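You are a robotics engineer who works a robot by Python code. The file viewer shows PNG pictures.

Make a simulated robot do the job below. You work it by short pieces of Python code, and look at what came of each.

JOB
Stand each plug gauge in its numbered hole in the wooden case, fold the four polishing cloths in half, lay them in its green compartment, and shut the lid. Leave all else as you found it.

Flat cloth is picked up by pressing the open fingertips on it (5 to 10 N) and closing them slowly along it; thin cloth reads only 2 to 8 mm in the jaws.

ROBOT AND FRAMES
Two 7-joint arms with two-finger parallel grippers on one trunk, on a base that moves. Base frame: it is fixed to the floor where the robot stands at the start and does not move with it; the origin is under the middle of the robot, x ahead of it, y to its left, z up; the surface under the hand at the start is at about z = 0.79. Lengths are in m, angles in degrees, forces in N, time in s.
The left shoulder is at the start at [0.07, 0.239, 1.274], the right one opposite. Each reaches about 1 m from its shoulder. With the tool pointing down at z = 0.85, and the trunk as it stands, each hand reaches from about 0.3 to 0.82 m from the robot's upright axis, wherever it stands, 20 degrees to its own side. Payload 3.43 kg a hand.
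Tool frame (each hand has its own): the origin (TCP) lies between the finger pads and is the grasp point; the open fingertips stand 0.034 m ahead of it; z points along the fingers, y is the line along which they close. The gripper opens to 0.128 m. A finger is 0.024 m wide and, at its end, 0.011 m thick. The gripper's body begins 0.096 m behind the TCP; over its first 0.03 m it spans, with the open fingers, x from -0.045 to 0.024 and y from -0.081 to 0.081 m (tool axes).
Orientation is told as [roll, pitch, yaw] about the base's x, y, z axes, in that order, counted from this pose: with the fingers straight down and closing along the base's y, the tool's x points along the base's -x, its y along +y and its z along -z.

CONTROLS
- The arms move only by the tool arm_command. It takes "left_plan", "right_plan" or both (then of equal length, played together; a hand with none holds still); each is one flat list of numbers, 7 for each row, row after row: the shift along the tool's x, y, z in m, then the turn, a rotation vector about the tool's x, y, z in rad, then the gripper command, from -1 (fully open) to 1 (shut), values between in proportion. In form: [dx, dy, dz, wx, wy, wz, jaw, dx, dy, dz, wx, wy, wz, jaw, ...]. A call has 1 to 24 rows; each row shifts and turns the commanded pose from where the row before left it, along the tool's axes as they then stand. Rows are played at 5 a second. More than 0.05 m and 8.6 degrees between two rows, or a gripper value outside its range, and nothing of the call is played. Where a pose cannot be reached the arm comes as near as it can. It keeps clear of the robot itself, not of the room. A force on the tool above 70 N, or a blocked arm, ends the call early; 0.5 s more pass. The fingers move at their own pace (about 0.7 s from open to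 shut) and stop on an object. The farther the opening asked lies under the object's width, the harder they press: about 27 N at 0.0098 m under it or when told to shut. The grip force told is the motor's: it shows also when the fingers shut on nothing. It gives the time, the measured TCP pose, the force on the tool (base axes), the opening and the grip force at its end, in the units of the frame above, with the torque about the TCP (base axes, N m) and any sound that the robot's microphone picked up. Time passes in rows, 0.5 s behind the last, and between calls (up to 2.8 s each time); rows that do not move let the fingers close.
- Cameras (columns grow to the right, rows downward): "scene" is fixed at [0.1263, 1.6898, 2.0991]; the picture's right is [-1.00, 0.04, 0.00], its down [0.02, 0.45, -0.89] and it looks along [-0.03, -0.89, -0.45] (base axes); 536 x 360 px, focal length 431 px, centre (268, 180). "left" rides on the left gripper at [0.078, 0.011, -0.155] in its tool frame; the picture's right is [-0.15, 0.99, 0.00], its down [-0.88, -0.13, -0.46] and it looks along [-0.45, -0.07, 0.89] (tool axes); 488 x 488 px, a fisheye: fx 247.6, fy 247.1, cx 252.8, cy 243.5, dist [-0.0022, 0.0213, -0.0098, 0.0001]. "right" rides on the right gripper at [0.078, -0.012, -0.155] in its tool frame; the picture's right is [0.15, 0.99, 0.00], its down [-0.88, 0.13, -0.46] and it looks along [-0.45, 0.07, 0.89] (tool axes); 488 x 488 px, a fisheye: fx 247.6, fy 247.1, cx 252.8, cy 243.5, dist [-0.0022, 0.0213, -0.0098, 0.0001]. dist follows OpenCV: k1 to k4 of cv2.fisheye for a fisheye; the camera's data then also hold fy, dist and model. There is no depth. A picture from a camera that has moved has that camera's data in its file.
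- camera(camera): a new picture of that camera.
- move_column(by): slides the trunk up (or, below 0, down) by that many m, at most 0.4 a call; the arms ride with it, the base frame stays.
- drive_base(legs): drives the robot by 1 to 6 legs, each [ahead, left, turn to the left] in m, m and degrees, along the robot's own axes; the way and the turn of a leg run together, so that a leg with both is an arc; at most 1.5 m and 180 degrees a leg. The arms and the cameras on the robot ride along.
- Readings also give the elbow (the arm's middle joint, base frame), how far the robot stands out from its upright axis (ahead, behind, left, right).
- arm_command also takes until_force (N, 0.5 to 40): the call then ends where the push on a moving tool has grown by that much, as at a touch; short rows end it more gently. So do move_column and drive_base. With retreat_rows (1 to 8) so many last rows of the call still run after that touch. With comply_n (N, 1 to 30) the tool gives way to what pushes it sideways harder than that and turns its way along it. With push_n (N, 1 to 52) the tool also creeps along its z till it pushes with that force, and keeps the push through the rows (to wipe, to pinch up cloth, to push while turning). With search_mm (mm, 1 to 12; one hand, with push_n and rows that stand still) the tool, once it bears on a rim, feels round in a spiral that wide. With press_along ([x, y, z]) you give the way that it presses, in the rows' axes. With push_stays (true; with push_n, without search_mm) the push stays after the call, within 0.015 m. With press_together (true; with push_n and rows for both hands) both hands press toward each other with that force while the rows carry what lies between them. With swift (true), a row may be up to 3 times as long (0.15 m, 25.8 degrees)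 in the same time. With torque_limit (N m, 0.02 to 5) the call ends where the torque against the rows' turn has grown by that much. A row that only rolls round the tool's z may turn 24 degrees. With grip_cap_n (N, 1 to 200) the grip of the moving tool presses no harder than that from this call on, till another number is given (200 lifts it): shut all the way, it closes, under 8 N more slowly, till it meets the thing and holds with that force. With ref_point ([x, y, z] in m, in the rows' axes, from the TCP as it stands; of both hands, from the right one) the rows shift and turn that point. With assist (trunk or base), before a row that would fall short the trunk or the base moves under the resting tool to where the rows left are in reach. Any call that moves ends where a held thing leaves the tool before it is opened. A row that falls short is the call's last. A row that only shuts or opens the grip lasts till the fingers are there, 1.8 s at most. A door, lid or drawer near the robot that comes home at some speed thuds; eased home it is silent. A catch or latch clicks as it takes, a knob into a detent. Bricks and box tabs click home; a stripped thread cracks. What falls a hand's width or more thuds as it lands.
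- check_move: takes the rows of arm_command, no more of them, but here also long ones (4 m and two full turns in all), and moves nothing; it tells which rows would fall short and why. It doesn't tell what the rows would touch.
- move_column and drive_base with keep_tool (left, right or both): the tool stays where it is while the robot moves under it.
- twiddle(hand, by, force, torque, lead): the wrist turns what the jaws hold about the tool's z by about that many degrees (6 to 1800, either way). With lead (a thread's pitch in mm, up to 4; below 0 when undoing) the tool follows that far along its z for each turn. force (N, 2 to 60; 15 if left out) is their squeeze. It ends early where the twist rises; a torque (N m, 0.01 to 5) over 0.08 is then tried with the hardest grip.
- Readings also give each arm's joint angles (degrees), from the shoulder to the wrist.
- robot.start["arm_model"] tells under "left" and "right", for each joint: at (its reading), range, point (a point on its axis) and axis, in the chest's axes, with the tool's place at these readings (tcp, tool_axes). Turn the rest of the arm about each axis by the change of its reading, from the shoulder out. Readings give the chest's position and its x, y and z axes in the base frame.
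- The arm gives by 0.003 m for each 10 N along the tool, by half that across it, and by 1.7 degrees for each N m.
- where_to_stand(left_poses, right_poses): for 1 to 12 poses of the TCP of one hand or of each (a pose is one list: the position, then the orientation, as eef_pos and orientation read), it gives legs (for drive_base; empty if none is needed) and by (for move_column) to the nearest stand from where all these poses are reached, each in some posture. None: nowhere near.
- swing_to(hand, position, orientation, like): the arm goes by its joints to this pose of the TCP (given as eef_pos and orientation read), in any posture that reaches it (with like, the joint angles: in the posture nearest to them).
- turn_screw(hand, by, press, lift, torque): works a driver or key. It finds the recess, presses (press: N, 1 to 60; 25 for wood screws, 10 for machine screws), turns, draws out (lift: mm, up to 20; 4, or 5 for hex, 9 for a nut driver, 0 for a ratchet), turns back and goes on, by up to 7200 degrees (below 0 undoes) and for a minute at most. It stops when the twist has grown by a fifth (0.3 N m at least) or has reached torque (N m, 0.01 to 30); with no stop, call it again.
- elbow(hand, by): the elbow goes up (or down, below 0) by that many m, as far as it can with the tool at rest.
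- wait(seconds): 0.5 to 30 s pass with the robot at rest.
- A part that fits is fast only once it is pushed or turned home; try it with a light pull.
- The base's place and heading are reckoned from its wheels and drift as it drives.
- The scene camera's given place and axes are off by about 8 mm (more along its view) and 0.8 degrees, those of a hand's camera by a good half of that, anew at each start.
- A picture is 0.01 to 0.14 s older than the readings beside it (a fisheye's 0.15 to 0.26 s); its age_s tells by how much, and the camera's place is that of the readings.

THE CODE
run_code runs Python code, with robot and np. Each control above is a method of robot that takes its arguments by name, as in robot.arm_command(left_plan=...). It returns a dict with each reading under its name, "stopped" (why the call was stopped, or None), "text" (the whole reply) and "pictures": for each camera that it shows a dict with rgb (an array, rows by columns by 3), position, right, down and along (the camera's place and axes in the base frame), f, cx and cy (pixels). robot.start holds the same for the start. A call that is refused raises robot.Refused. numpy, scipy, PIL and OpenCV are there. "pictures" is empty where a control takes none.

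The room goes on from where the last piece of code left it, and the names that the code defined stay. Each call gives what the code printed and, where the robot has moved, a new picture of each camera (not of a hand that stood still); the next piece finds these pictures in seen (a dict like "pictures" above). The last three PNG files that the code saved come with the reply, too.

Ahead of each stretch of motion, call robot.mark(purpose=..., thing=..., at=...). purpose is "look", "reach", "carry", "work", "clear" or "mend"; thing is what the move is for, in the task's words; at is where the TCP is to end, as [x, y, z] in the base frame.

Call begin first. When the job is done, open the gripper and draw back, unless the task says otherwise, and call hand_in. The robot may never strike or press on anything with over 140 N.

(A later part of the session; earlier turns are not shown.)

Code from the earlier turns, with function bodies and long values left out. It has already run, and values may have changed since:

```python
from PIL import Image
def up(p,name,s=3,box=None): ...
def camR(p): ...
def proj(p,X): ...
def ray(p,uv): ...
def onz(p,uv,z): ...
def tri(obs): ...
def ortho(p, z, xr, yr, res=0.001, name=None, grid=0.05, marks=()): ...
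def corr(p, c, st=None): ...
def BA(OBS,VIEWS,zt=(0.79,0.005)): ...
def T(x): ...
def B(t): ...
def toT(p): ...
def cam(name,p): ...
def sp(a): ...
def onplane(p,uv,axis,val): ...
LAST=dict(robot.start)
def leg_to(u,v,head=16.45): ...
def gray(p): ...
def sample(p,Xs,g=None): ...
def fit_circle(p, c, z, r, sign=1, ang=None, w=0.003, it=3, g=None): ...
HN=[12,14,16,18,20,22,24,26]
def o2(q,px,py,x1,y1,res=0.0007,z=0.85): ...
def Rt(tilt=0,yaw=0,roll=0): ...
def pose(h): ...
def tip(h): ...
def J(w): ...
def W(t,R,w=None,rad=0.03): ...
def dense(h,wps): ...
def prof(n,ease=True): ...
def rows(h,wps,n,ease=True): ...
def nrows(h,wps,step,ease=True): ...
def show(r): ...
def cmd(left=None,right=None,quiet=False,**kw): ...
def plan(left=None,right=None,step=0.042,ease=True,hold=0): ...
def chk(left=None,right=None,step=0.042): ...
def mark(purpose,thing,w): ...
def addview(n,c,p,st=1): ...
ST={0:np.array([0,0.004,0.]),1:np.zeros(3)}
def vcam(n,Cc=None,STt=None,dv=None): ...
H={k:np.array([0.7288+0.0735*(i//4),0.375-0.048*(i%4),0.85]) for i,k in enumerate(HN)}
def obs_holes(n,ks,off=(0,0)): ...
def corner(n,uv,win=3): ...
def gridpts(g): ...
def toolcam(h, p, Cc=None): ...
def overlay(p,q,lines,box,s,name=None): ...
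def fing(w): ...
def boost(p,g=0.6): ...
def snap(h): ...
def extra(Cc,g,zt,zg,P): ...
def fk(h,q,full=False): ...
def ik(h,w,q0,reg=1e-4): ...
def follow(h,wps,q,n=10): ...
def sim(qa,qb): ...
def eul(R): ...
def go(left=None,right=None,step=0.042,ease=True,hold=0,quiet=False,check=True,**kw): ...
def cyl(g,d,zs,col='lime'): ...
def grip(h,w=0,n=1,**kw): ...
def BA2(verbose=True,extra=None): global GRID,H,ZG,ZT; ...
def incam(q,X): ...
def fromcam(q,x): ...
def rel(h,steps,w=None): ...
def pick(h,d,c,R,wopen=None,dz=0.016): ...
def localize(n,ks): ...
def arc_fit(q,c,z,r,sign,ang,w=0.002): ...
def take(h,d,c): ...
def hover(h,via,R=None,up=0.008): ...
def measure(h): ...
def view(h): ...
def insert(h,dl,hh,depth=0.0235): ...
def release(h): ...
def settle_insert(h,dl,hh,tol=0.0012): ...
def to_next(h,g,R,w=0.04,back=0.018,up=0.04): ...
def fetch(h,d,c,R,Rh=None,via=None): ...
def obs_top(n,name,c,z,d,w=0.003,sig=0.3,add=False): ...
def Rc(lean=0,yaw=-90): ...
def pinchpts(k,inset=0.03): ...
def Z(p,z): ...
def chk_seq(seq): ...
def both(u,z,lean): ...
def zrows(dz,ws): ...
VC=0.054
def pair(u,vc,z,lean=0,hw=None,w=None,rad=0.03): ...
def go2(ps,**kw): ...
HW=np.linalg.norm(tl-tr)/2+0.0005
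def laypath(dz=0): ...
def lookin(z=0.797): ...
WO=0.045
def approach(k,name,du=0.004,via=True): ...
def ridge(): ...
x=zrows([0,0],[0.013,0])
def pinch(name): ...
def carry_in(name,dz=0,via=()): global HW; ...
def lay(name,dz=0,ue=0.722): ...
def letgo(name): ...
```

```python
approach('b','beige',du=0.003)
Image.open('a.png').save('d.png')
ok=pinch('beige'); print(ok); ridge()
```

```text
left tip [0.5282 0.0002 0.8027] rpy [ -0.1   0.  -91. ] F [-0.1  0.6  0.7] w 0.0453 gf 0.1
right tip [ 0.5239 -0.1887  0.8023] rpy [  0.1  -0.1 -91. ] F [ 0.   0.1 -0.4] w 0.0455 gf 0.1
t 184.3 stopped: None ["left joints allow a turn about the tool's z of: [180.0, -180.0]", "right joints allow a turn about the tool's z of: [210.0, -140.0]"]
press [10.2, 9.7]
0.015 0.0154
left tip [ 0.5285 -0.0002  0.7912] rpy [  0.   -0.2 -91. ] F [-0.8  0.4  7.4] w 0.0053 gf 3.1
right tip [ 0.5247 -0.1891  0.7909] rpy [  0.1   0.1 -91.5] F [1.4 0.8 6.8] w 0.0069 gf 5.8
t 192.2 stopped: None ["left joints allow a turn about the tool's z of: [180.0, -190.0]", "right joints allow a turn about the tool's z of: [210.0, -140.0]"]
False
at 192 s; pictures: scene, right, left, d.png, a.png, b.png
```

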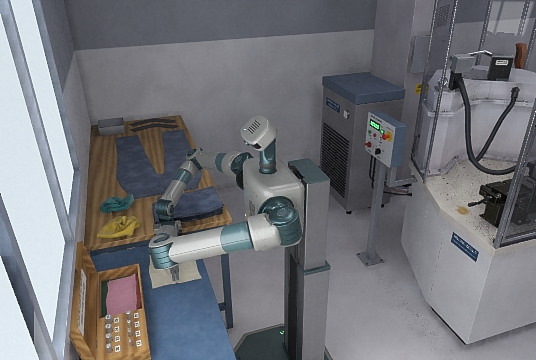

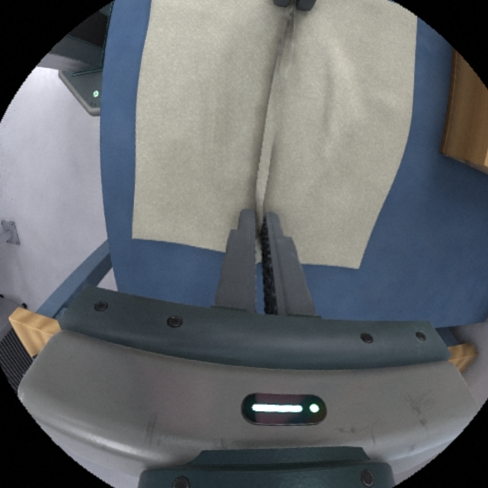

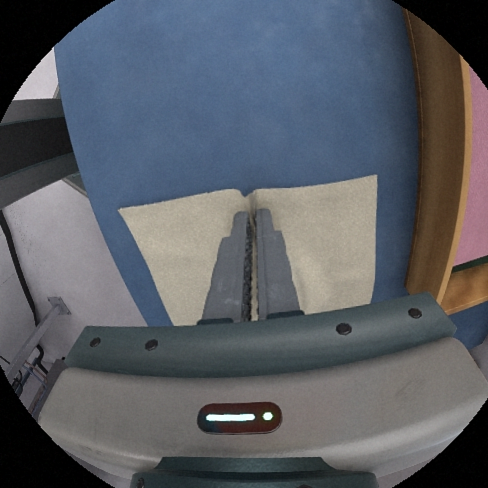

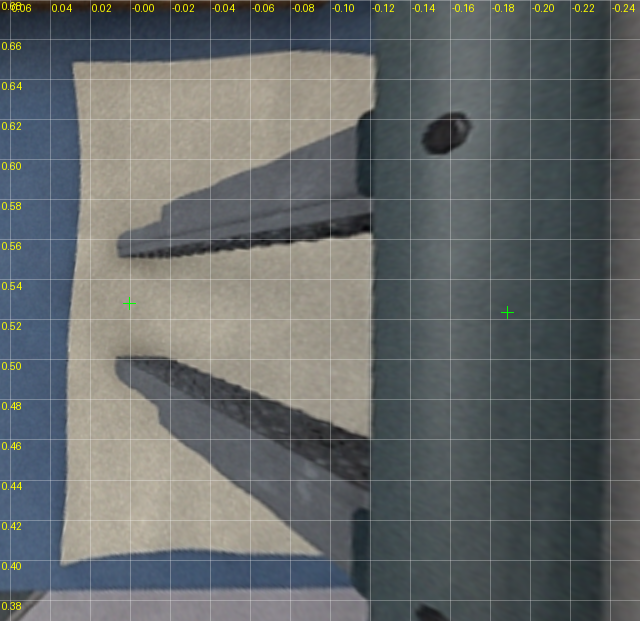

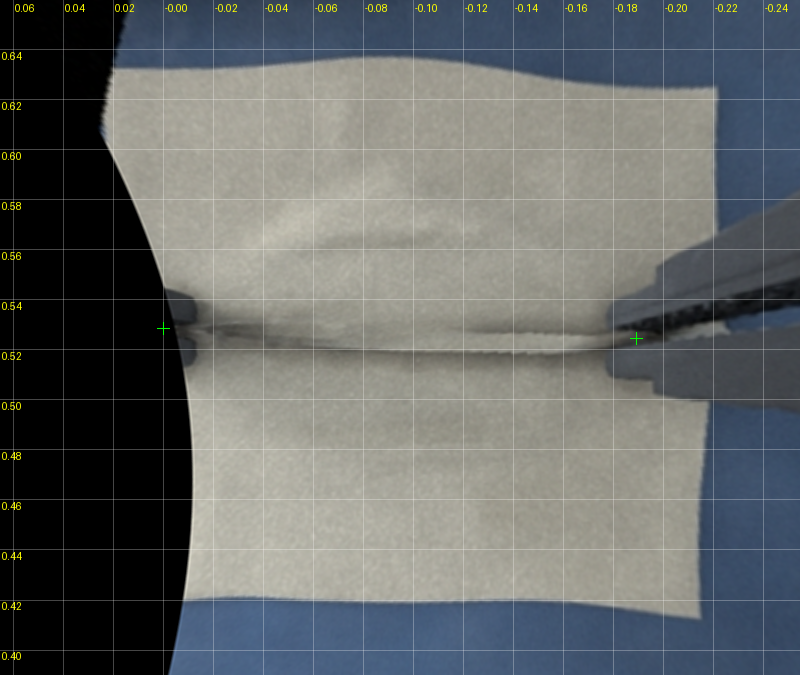

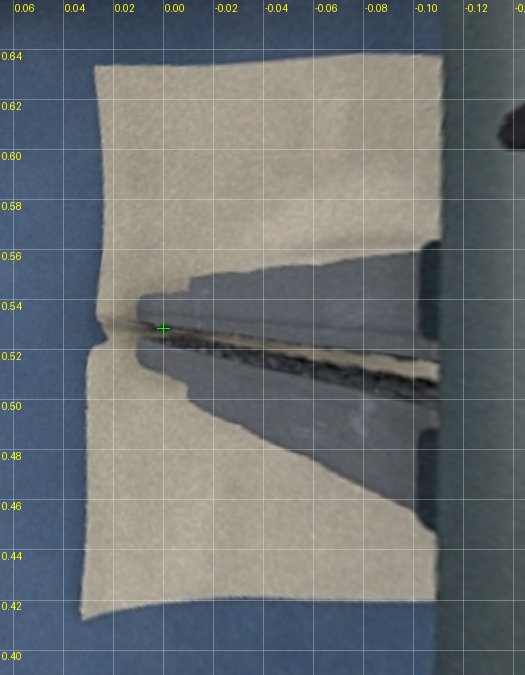

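```python
mark('mend','beige polishing cloth',W(Z(tip('right'),0.791),Rc()))
x=zrows([0,0],[0.013,0]); r=cmd(x,x)
if min(LAST['left_finger_force'],LAST['right_finger_force'])>20: carry_in('beige',0.004)
```

```text
left tip [ 0.5282 -0.0002  0.7918] rpy [ -0.2   0.  -91. ] F [ 0.1 -0.6  0.7] w 0.0025 gf 27.0
right tip [ 0.5267 -0.1887  0.7929] rpy [  0.    0.5 -91.6] F [2.3 0.5 3.8] w 0.0023 gf 27.3
t 199.1 stopped: None ["left joints allow a turn about the tool's z of: [180.0, -190.0]", "right joints allow a turn about the tool's z of: [210.0, -140.0]"]
left tip [0.8307 0.1477 0.9197] rpy [ 20.1   0.3 -90.4] F [-1.4  0.6  0.9] w 0.0023 gf 26.6
right tip [ 0.8264 -0.0389  0.9154] rpy [ 20.   -0.6 -89.9] F [ 0.7 -0.3 -0.7] w 0.0023 gf 27.1
t 203.4 stopped: None ["left joints allow a turn about the tool's z of: [160.0, -230.0]", "right joints allow a turn about the tool's z of: [240.0, -140.0]"]
at 204 s; pictures: scene, right, left, a.png, b.png, c.png
```

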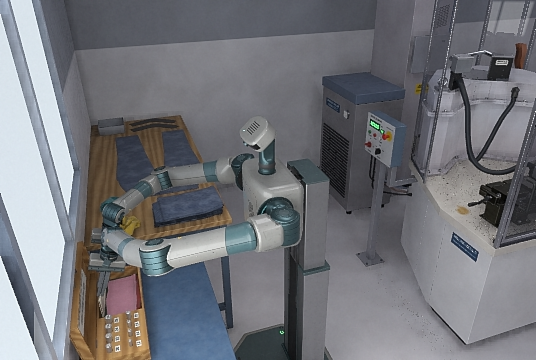

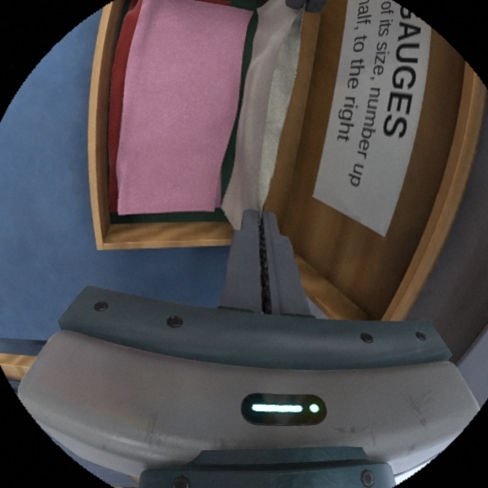

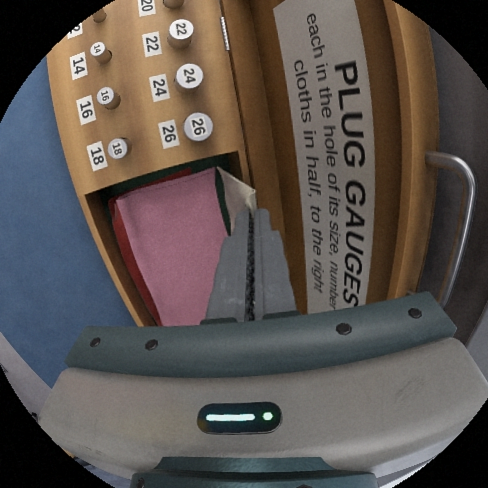

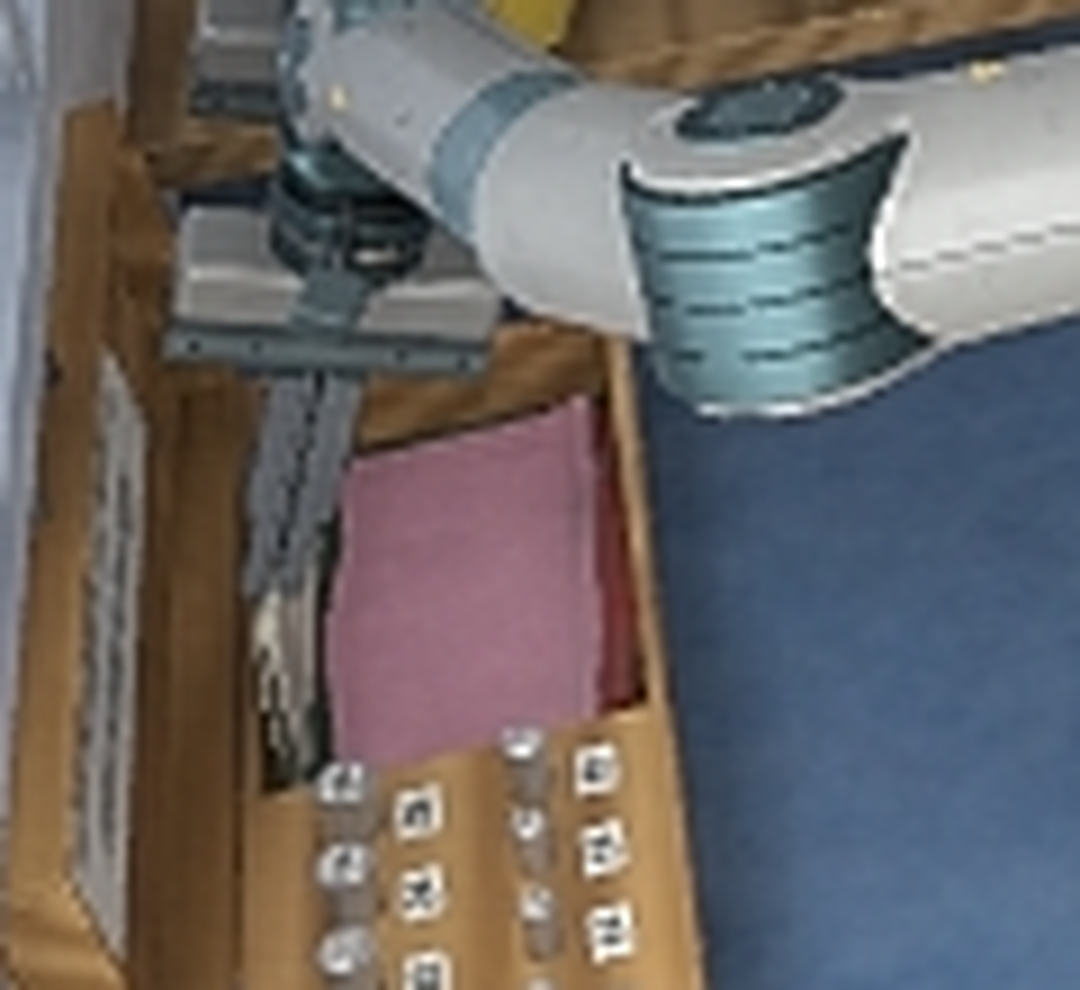

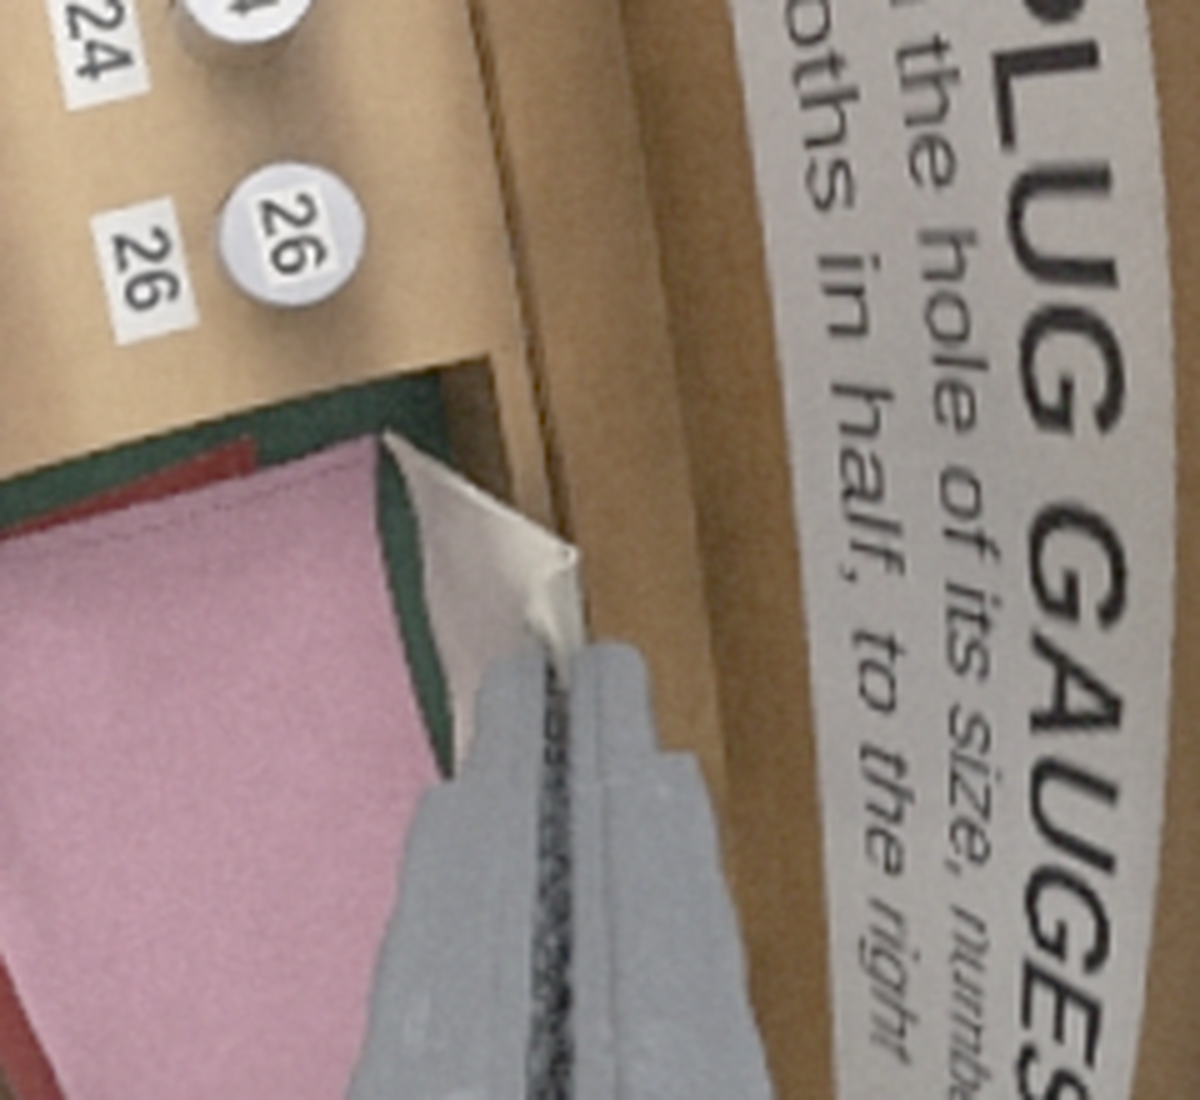

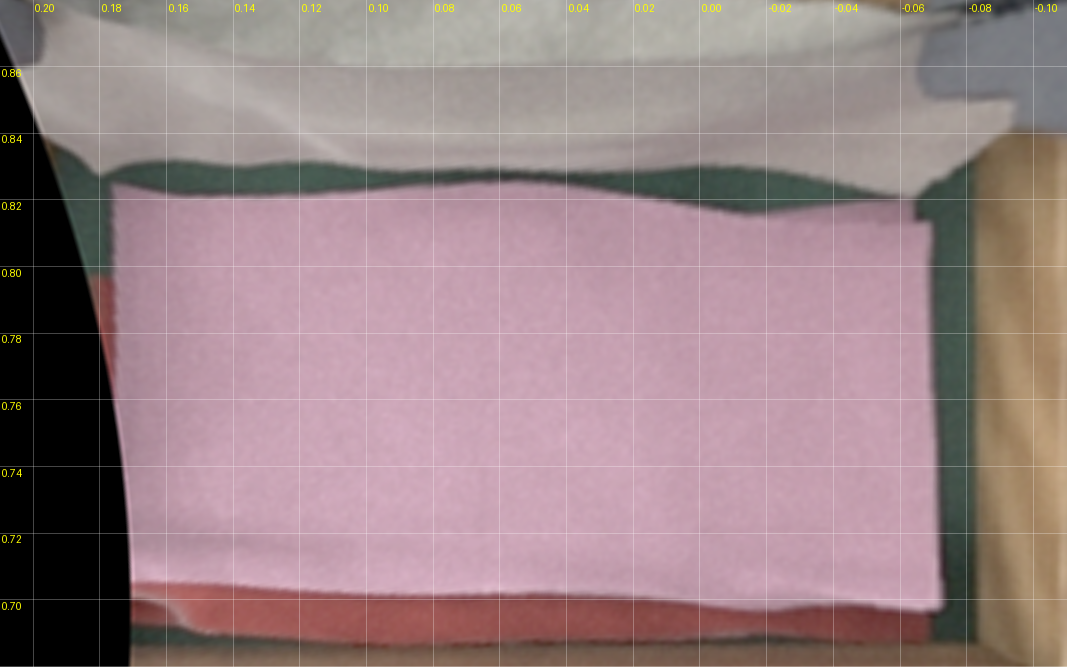

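```python
lay('beige',0.003,0.724)
```

```text
left tip [0.7245 0.1481 0.8189] rpy [  2.8  -0.1 -89.9] F [-0.5  0.1  0.9] w 0.0025 gf 27.3
right tip [ 0.7248 -0.0411  0.819 ] rpy [  3.    0.2 -89.9] F [ 0.3  0.5 -0.6] w 0.0023 gf 26.7
t 207.7 stopped: None ["left joints allow a turn about the tool's z of: [150.0, -190.0]", "right joints allow a turn about the tool's z of: [230.0, -140.0]"]
at 208 s; pictures: scene, right, left, c.png, b.png
```

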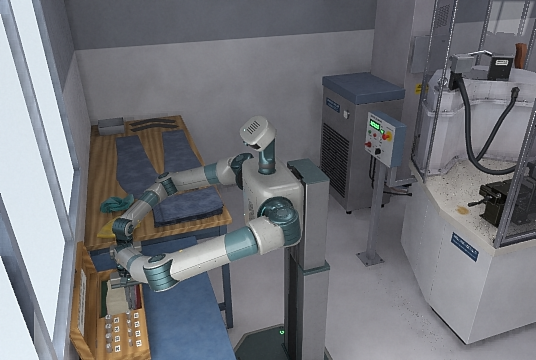

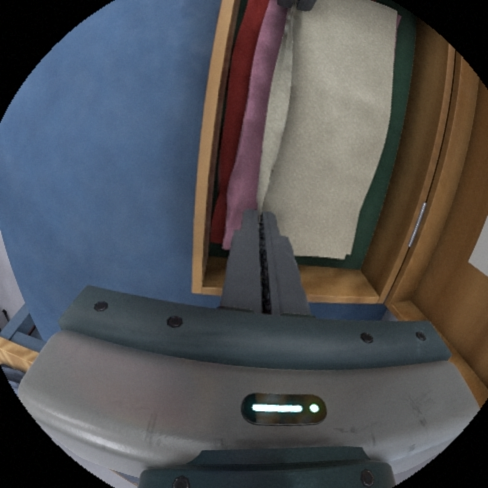

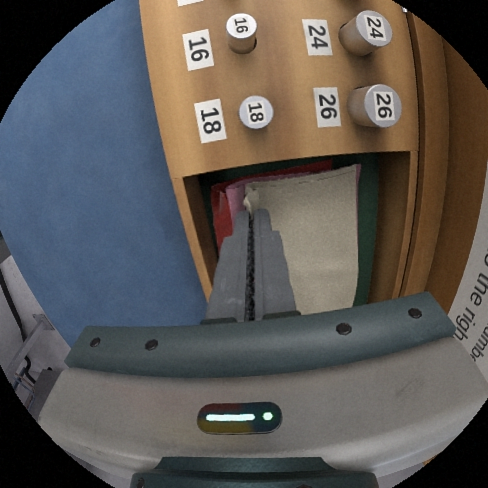

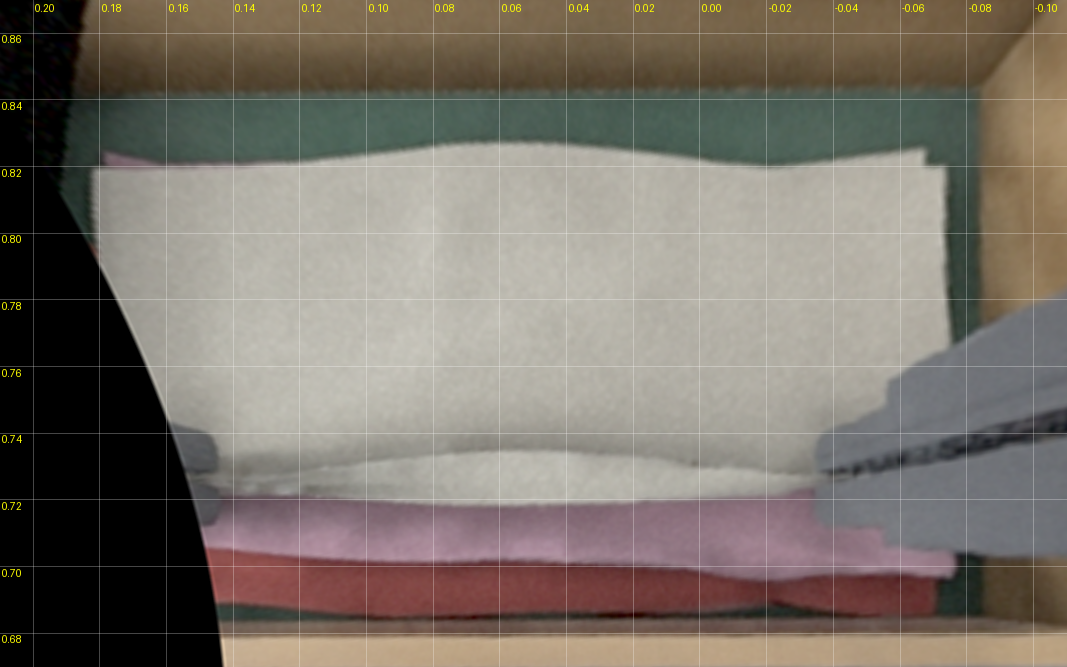

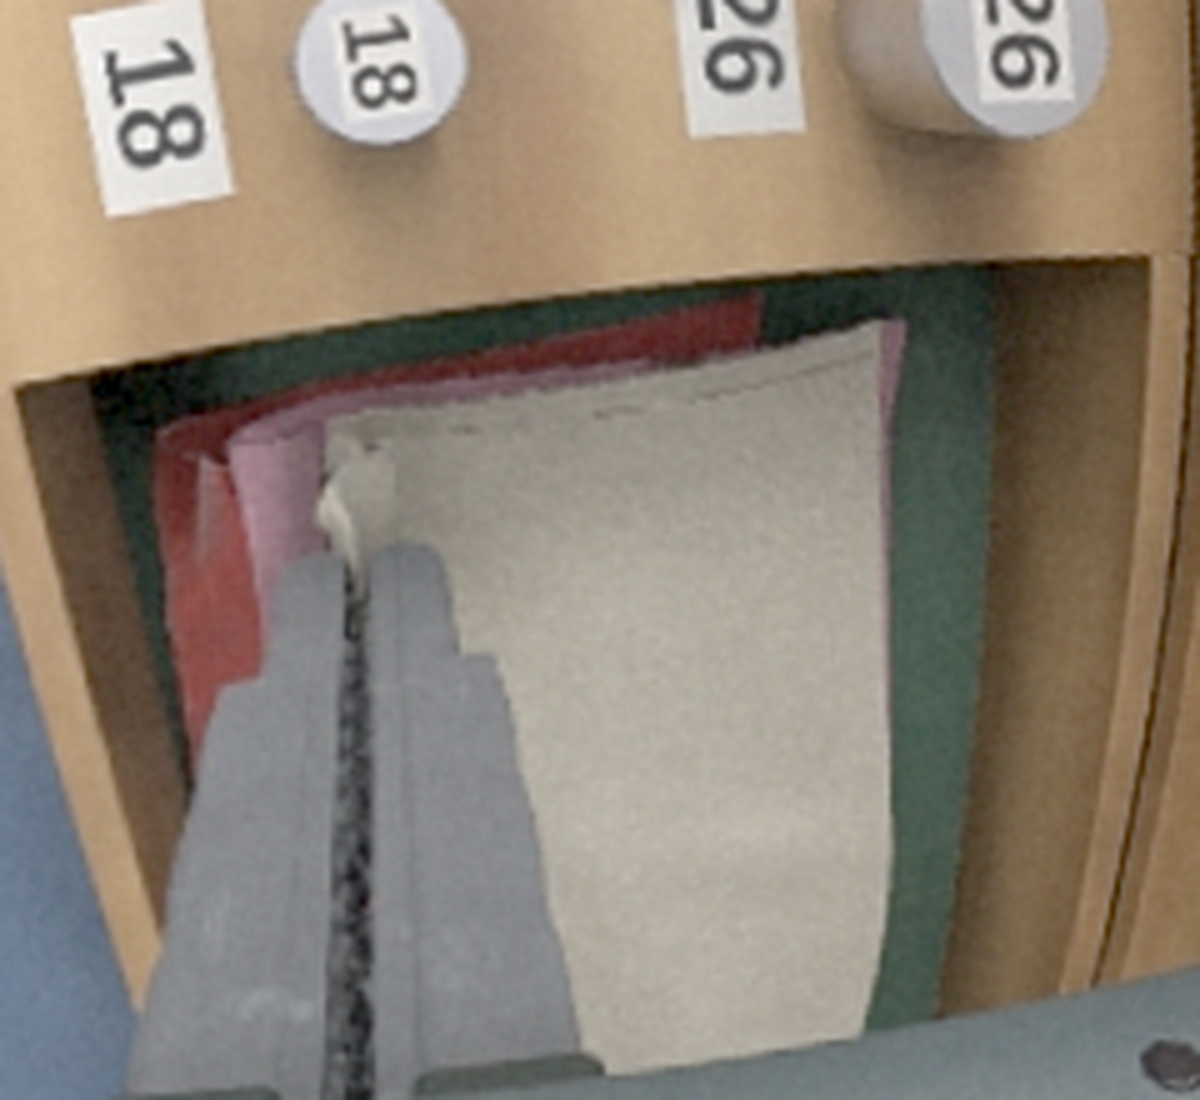

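```python
HW+=0.0012
go2([pair(0.7225,VC,0.819,8)],step=0.012,quiet=True)
nr,pr_=view('right'); ortho(boost(vcam(nr)),0.803,(0.67,0.87),(-0.11,0.21),0.0003,'d.png',grid=0.02)
letgo('beige'); nl,nr=lookin(0.803); Image.open('d.png').save('a.png')
```

```text
open 0.0184 0.0184
left tip [0.7161 0.1494 0.9205] rpy [  0.1   0.1 -90.1] F [-0.5 -0.1 -0.7] w 0.0446 gf 0.0
right tip [ 0.717  -0.0411  0.9201] rpy [  0.1  -0.1 -90.1] F [ 0.4 -0.3 -1.4] w 0.0455 gf 0.1
t 211.7 stopped: None ["left joints allow a turn about the tool's z of: [150.0, -190.0]", "right joints allow a turn about the tool's z of: [210.0, -130.0]"]
at 212 s; pictures: scene, right, left, b.png, c.png, a.png
```

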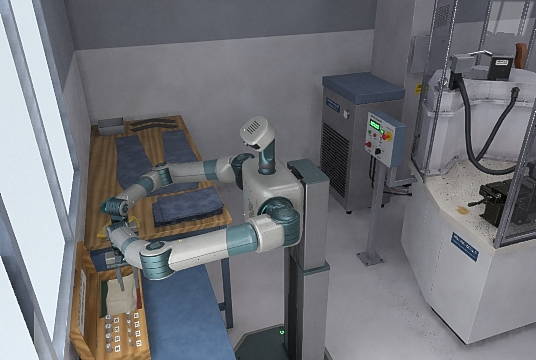

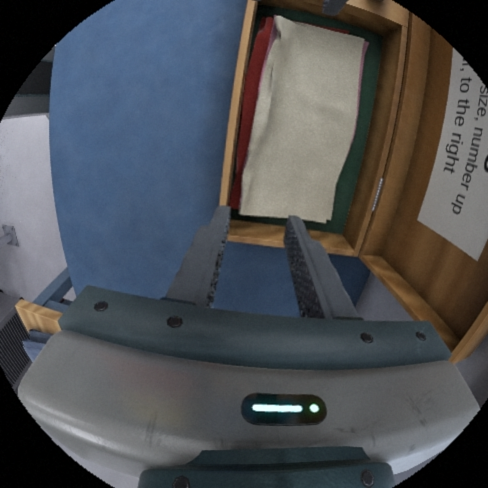

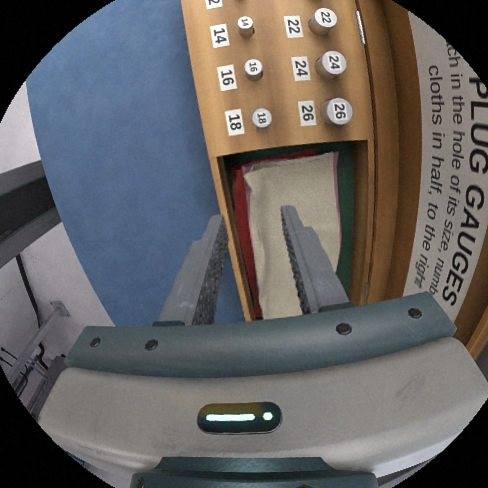

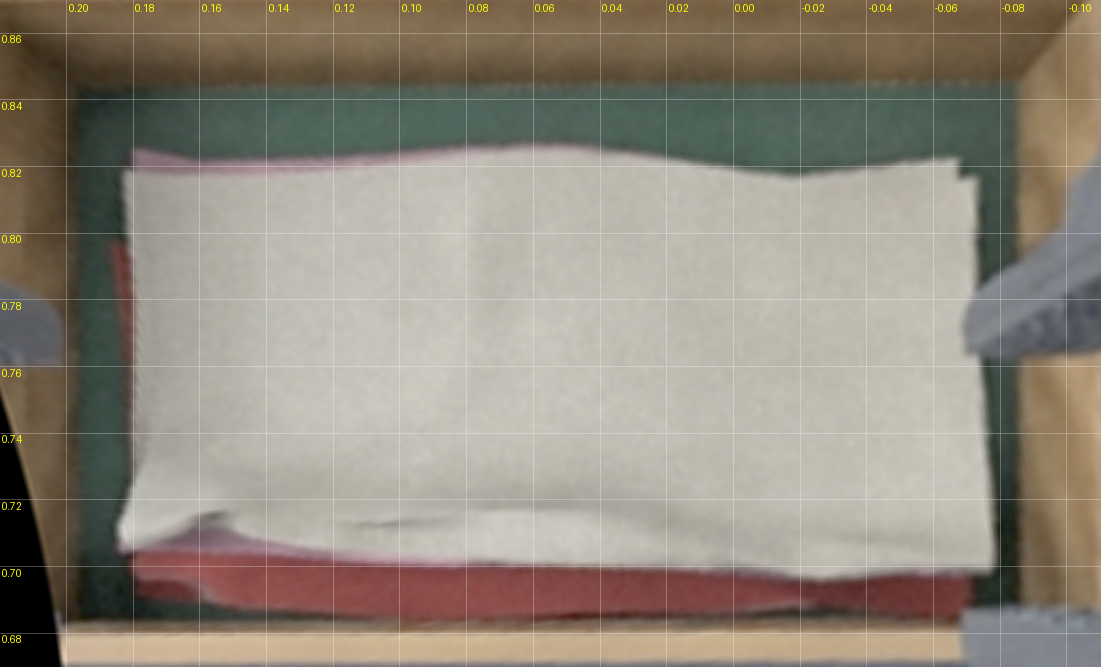

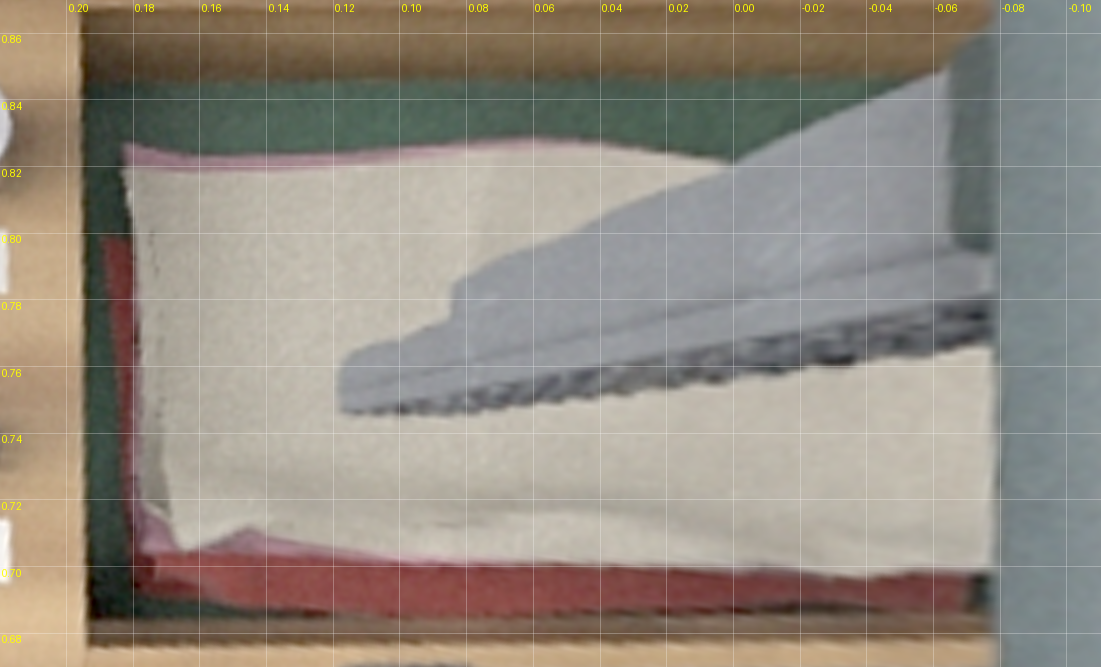

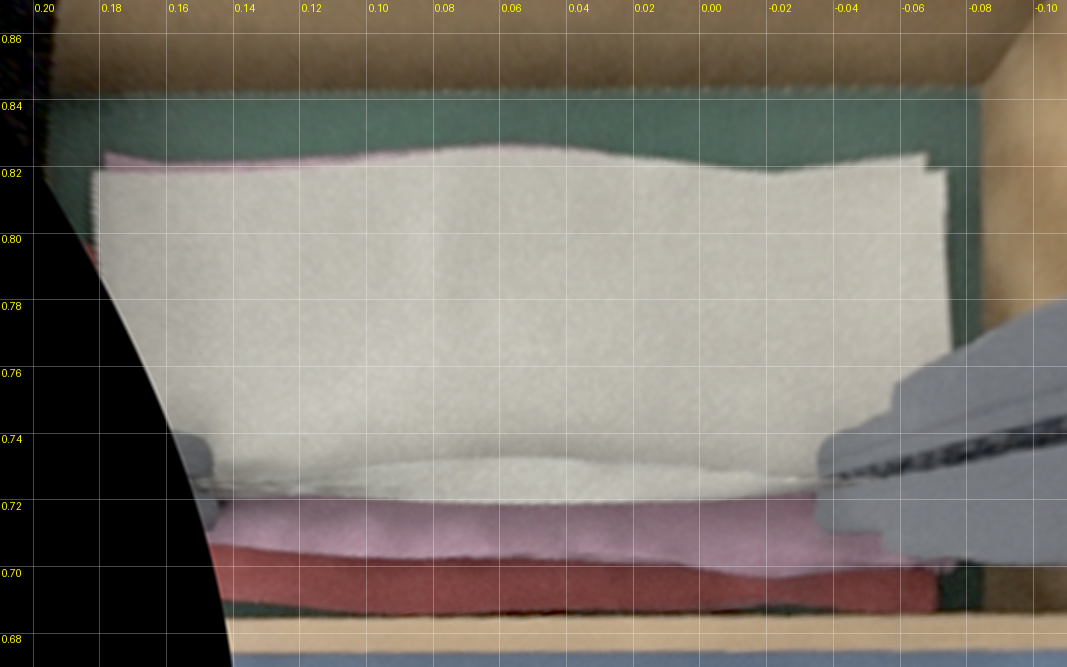

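```python
a,b,ang=pinchpts('y')
robot.mark(purpose='reach',thing='yellow polishing cloth',at=[float(v) for v in B(Z(b,0.836))])
print(T(LAST['robot x, y, heading'][:2]+[0]),LAST['robot x, y, heading'])
r=robot.drive_base(legs=[[0,0.27,0]]); LAST.update(r); show(r); print(T(LAST['robot x, y, heading'][:2]+[0]),LAST['robot x, y, heading'])
STN=2; ST[2]=np.zeros(3)
nl,_=view('left'); nr,_=view('right')
ZGT=0.8475+0.0265
def tops(n,ks=HN):
    out=[]
    for k in ks:
        uv=proj(vcam(n),np.r_[H[k][:2],ZGT])
        if 15<uv[0]<473 and 15<uv[1]<290:
            cc,r_,e=fit_circle(vcam(n),H[k],ZGT,k/2000,sign=-1,w=0.004,it=4); print(n,k,((cc-H[k][:2])*1000).round(1),round(r_*2000,1),round(e,2)); out.append((k,cc,r_,e))
    return out
ortho(vcam(nl),0.8475,(0.65,0.88),(0.15,0.45),0.0003,'a.png',grid=0.02,marks=[(0.6745,0.412)])
ortho(vcam(nr),0.8475,(0.65,0.88),(0.15,0.45),0.0003,'b.png',grid=0.02,marks=[(0.6745,0.412),(0.685,0.198)])
```

```text
[0.0865 0.1955 0.    ] [0.0276, 0.212, 16.7]
left tip [0.7165 0.4091 0.9204] rpy [  0.1   0.2 -90.2] F [-0.6  0.2 -0.1] w 0.0446 gf 0.0
right tip [0.7167 0.2192 0.9205] rpy [  0.2  -0.1 -90.2] F [ 0.3 -0.3 -0.3] w 0.0455 gf 0.0
t 214.5 stopped: None []
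[0.0868 0.4576 0.    ] [-0.0463, 0.4635, 16.3]
at 214 s; pictures: scene, right, left, a.png, b.png
```

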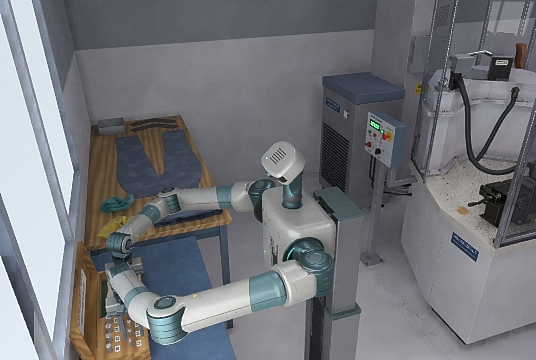

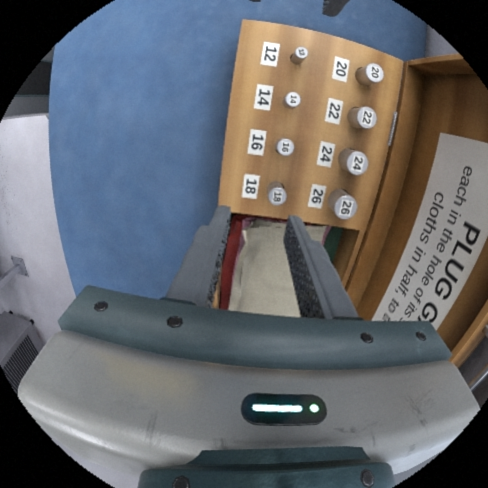

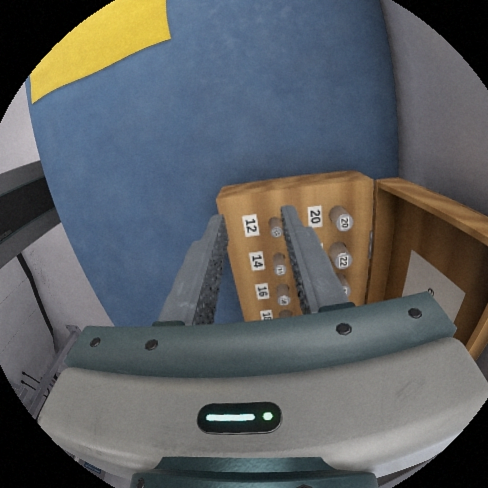

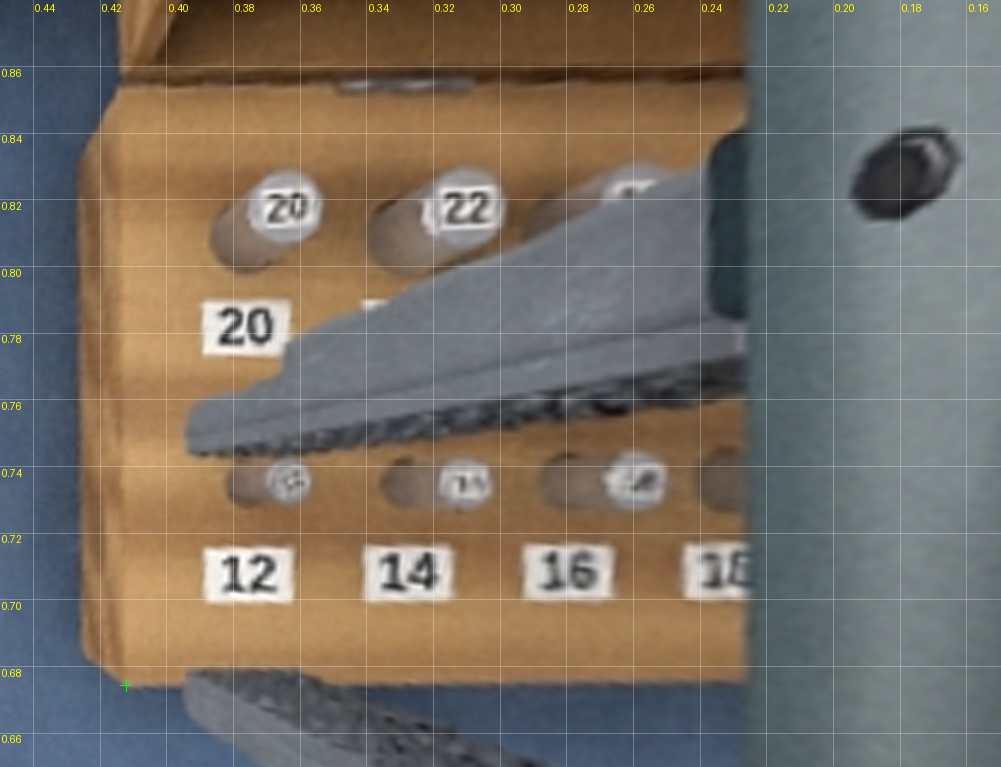

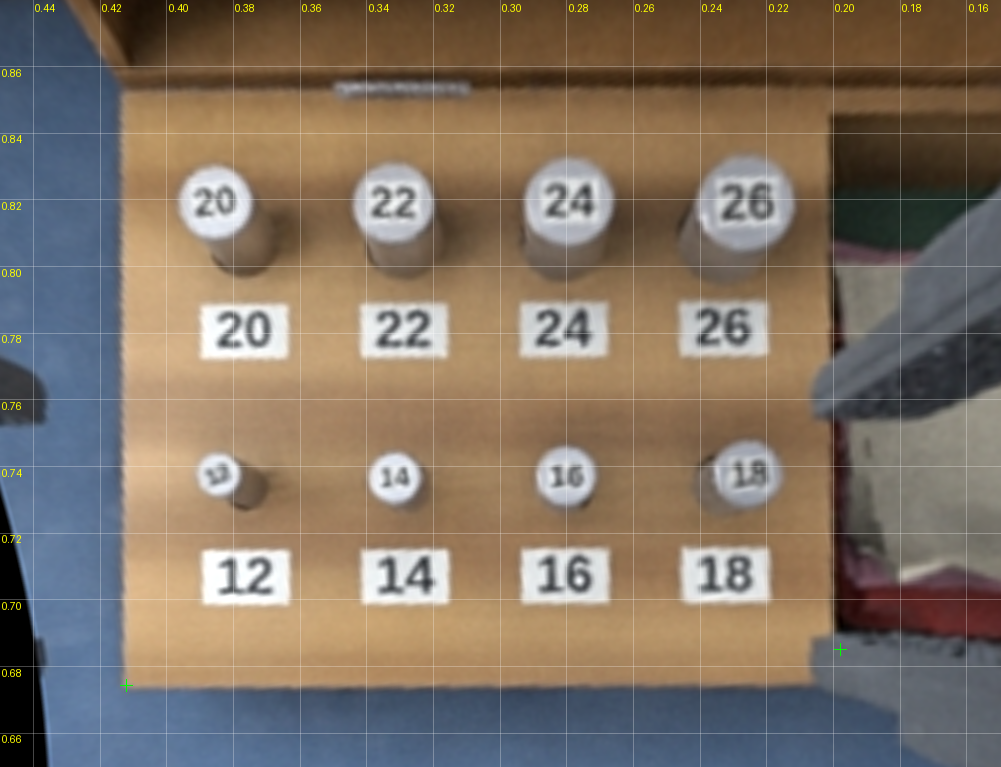

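```python
approach('y','yellow',du=0.002)
```

```text
left tip [0.5215 0.8388 0.8017] rpy [  0.    0.1 -89.9] F [-0.2  0.7  0. ] w 0.0446 gf 0.1
right tip [0.5214 0.6495 0.8019] rpy [ -0.1   0.  -89.8] F [ 0.2  0.1 -0.7] w 0.0455 gf 0.0
t 218.8 stopped: None ["left joints allow a turn about the tool's z of: [150.0, -200.0]", "right joints allow a turn about the tool's z of: [160.0, -180.0]"]
at 219 s; pictures: scene, right, left, a.png, b.png
```

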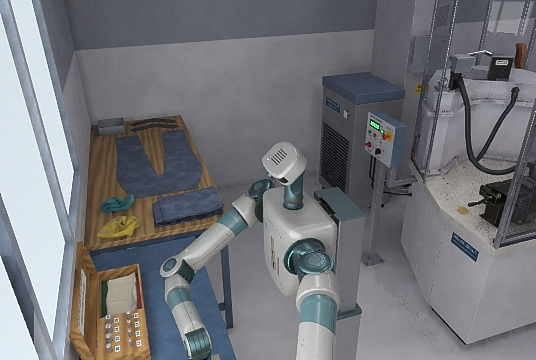

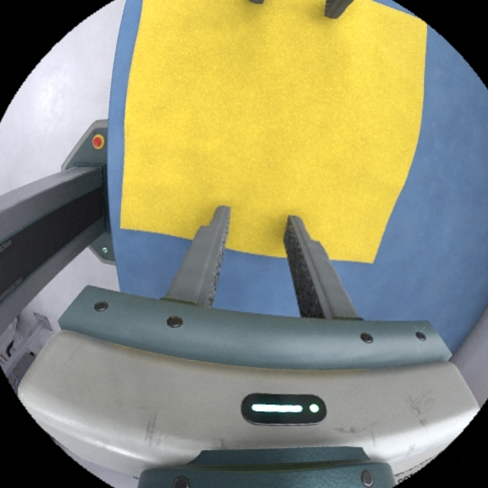

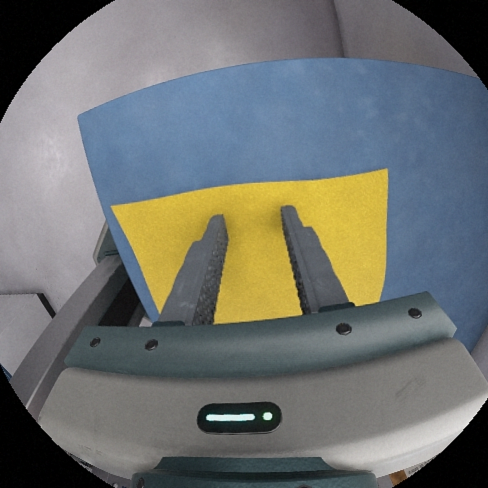

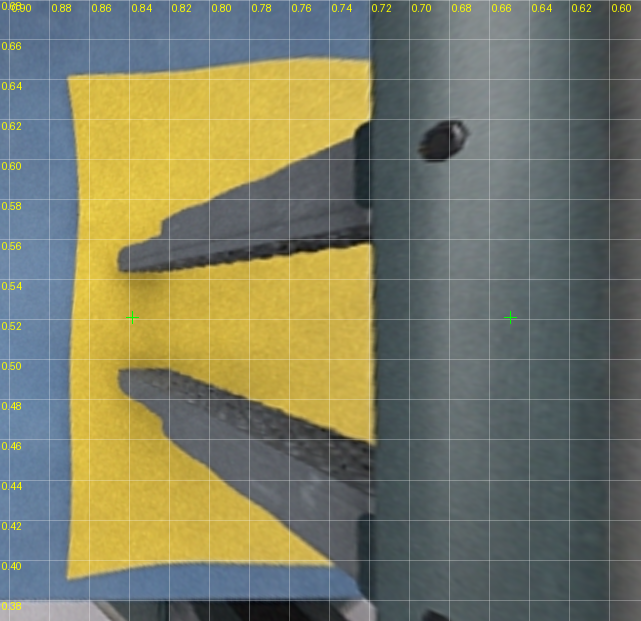

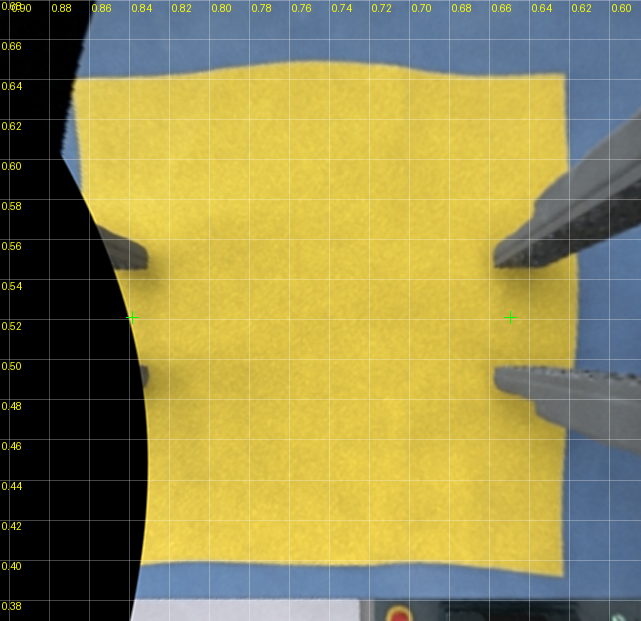

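```python
mark('reach','yellow polishing cloth',W(Z(tip('right'),0.791),Rc()))
x=zrows([0.004,0.004,0,0,0],[WO]*5); cmd(x,x,push_n=7,quiet=True)
F=[LAST[h+'_wrist_force'][2] for h in ('left','right')]; print('press',F)
if min(F)>3:
    x=zrows([0]*3,[0.034,0.023,0.0125]); cmd(x,x,push_n=7)
    x=zrows([-0.002,-0.0015,0,0],[0.0125,0.0125,0.0125,0]); cmd(x,x)
ridge()
```

```text
press [10.9, 11.0]
left tip [0.5217 0.8389 0.7913] rpy [  0.1   0.  -89.8] F [-0.5  0.9  6.3] w 0.012 gf 2.6
right tip [0.5215 0.6498 0.7912] rpy [  0.   -0.1 -89.4] F [-0.7 -1.   8.3] w 0.0133 gf 2.1
t 221.6 stopped: None ["left joints allow a turn about the tool's z of: [150.0, -200.0]", "right joints allow a turn about the tool's z of: [160.0, -180.0]"]
left tip [0.5206 0.8389 0.7923] rpy [ -0.1  -0.2 -89.8] F [-0.5  0.2  0.1] w 0.0023 gf 7.6
right tip [0.5215 0.6496 0.7916] rpy [ -0.2  -0.1 -89.4] F [ 0.9  0.5 -0.5] w 0.0025 gf 27.1
t 227.3 stopped: None ["left joints allow a turn about the tool's z of: [150.0, -200.0]", "right joints allow a turn about the tool's z of: [170.0, -180.0]"]
at 227 s; pictures: scene, right, left, a.png, b.png
```

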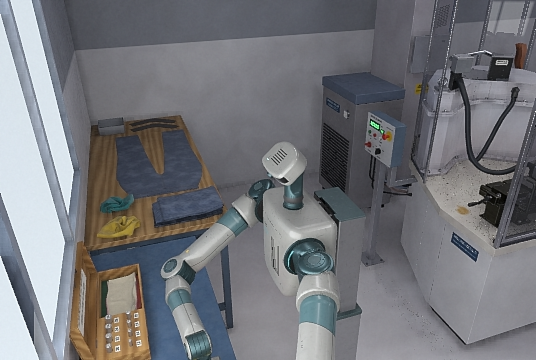

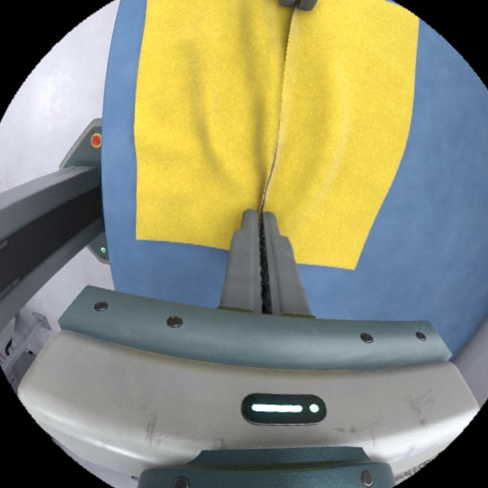

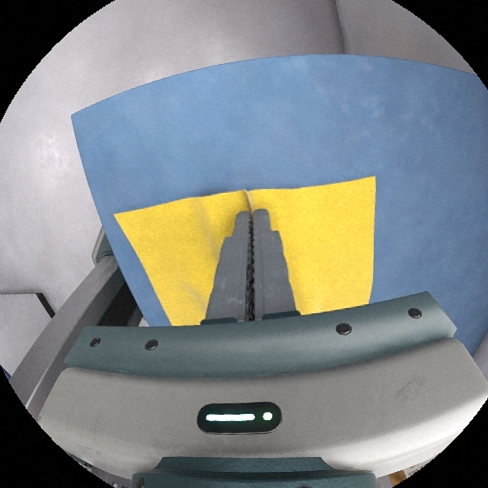

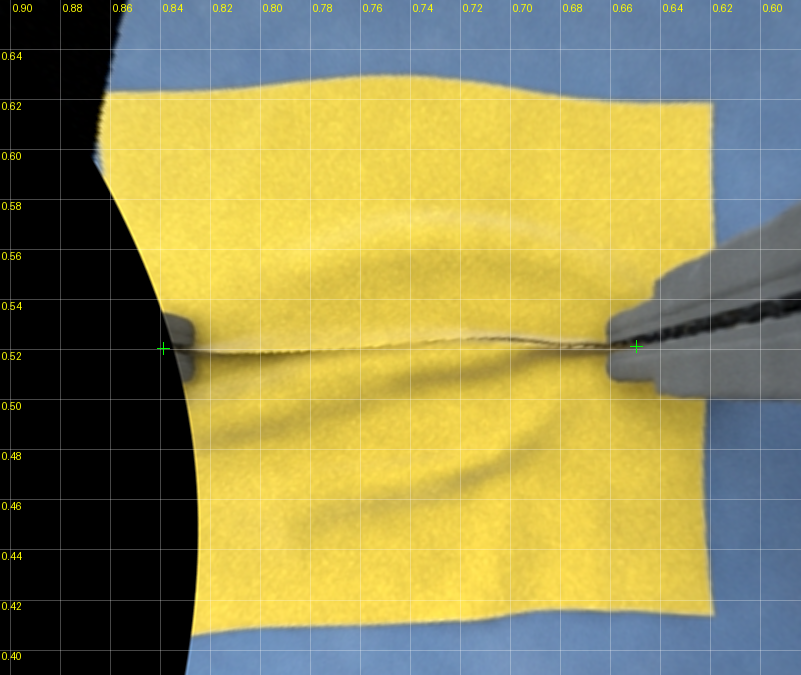

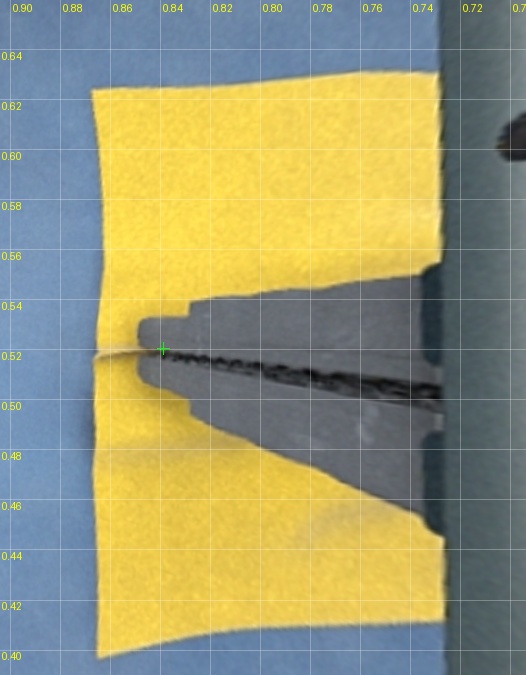

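```python
tl,tr=tip('left'),tip('right'); HW=np.linalg.norm(tl-tr)/2+0.0005; mid=(tl+tr)/2
ps=[pair(mid[0],mid[1],0.90,rad=0.03),pair(mid[0]+0.01,mid[1]-0.04,0.965)]
mark('work','fold yellow polishing cloth',ps[-1][0]); go2(ps,step=0.028)
```

```text
left tip [0.531  0.7994 0.9648] rpy [  0.2   0.1 -89.6] F [-0.4  0.4 -0.3] w 0.0023 gf 7.8
right tip [0.53   0.6092 0.9648] rpy [  0.2  -0.3 -89.9] F [ 0.5  0.5 -0.7] w 0.0025 gf 27.0
t 229.7 stopped: None ["left joints allow a turn about the tool's z of: [140.0, -200.0]", "right joints allow a turn about the tool's z of: [160.0, -180.0]"]
at 230 s; pictures: scene, right, left
```

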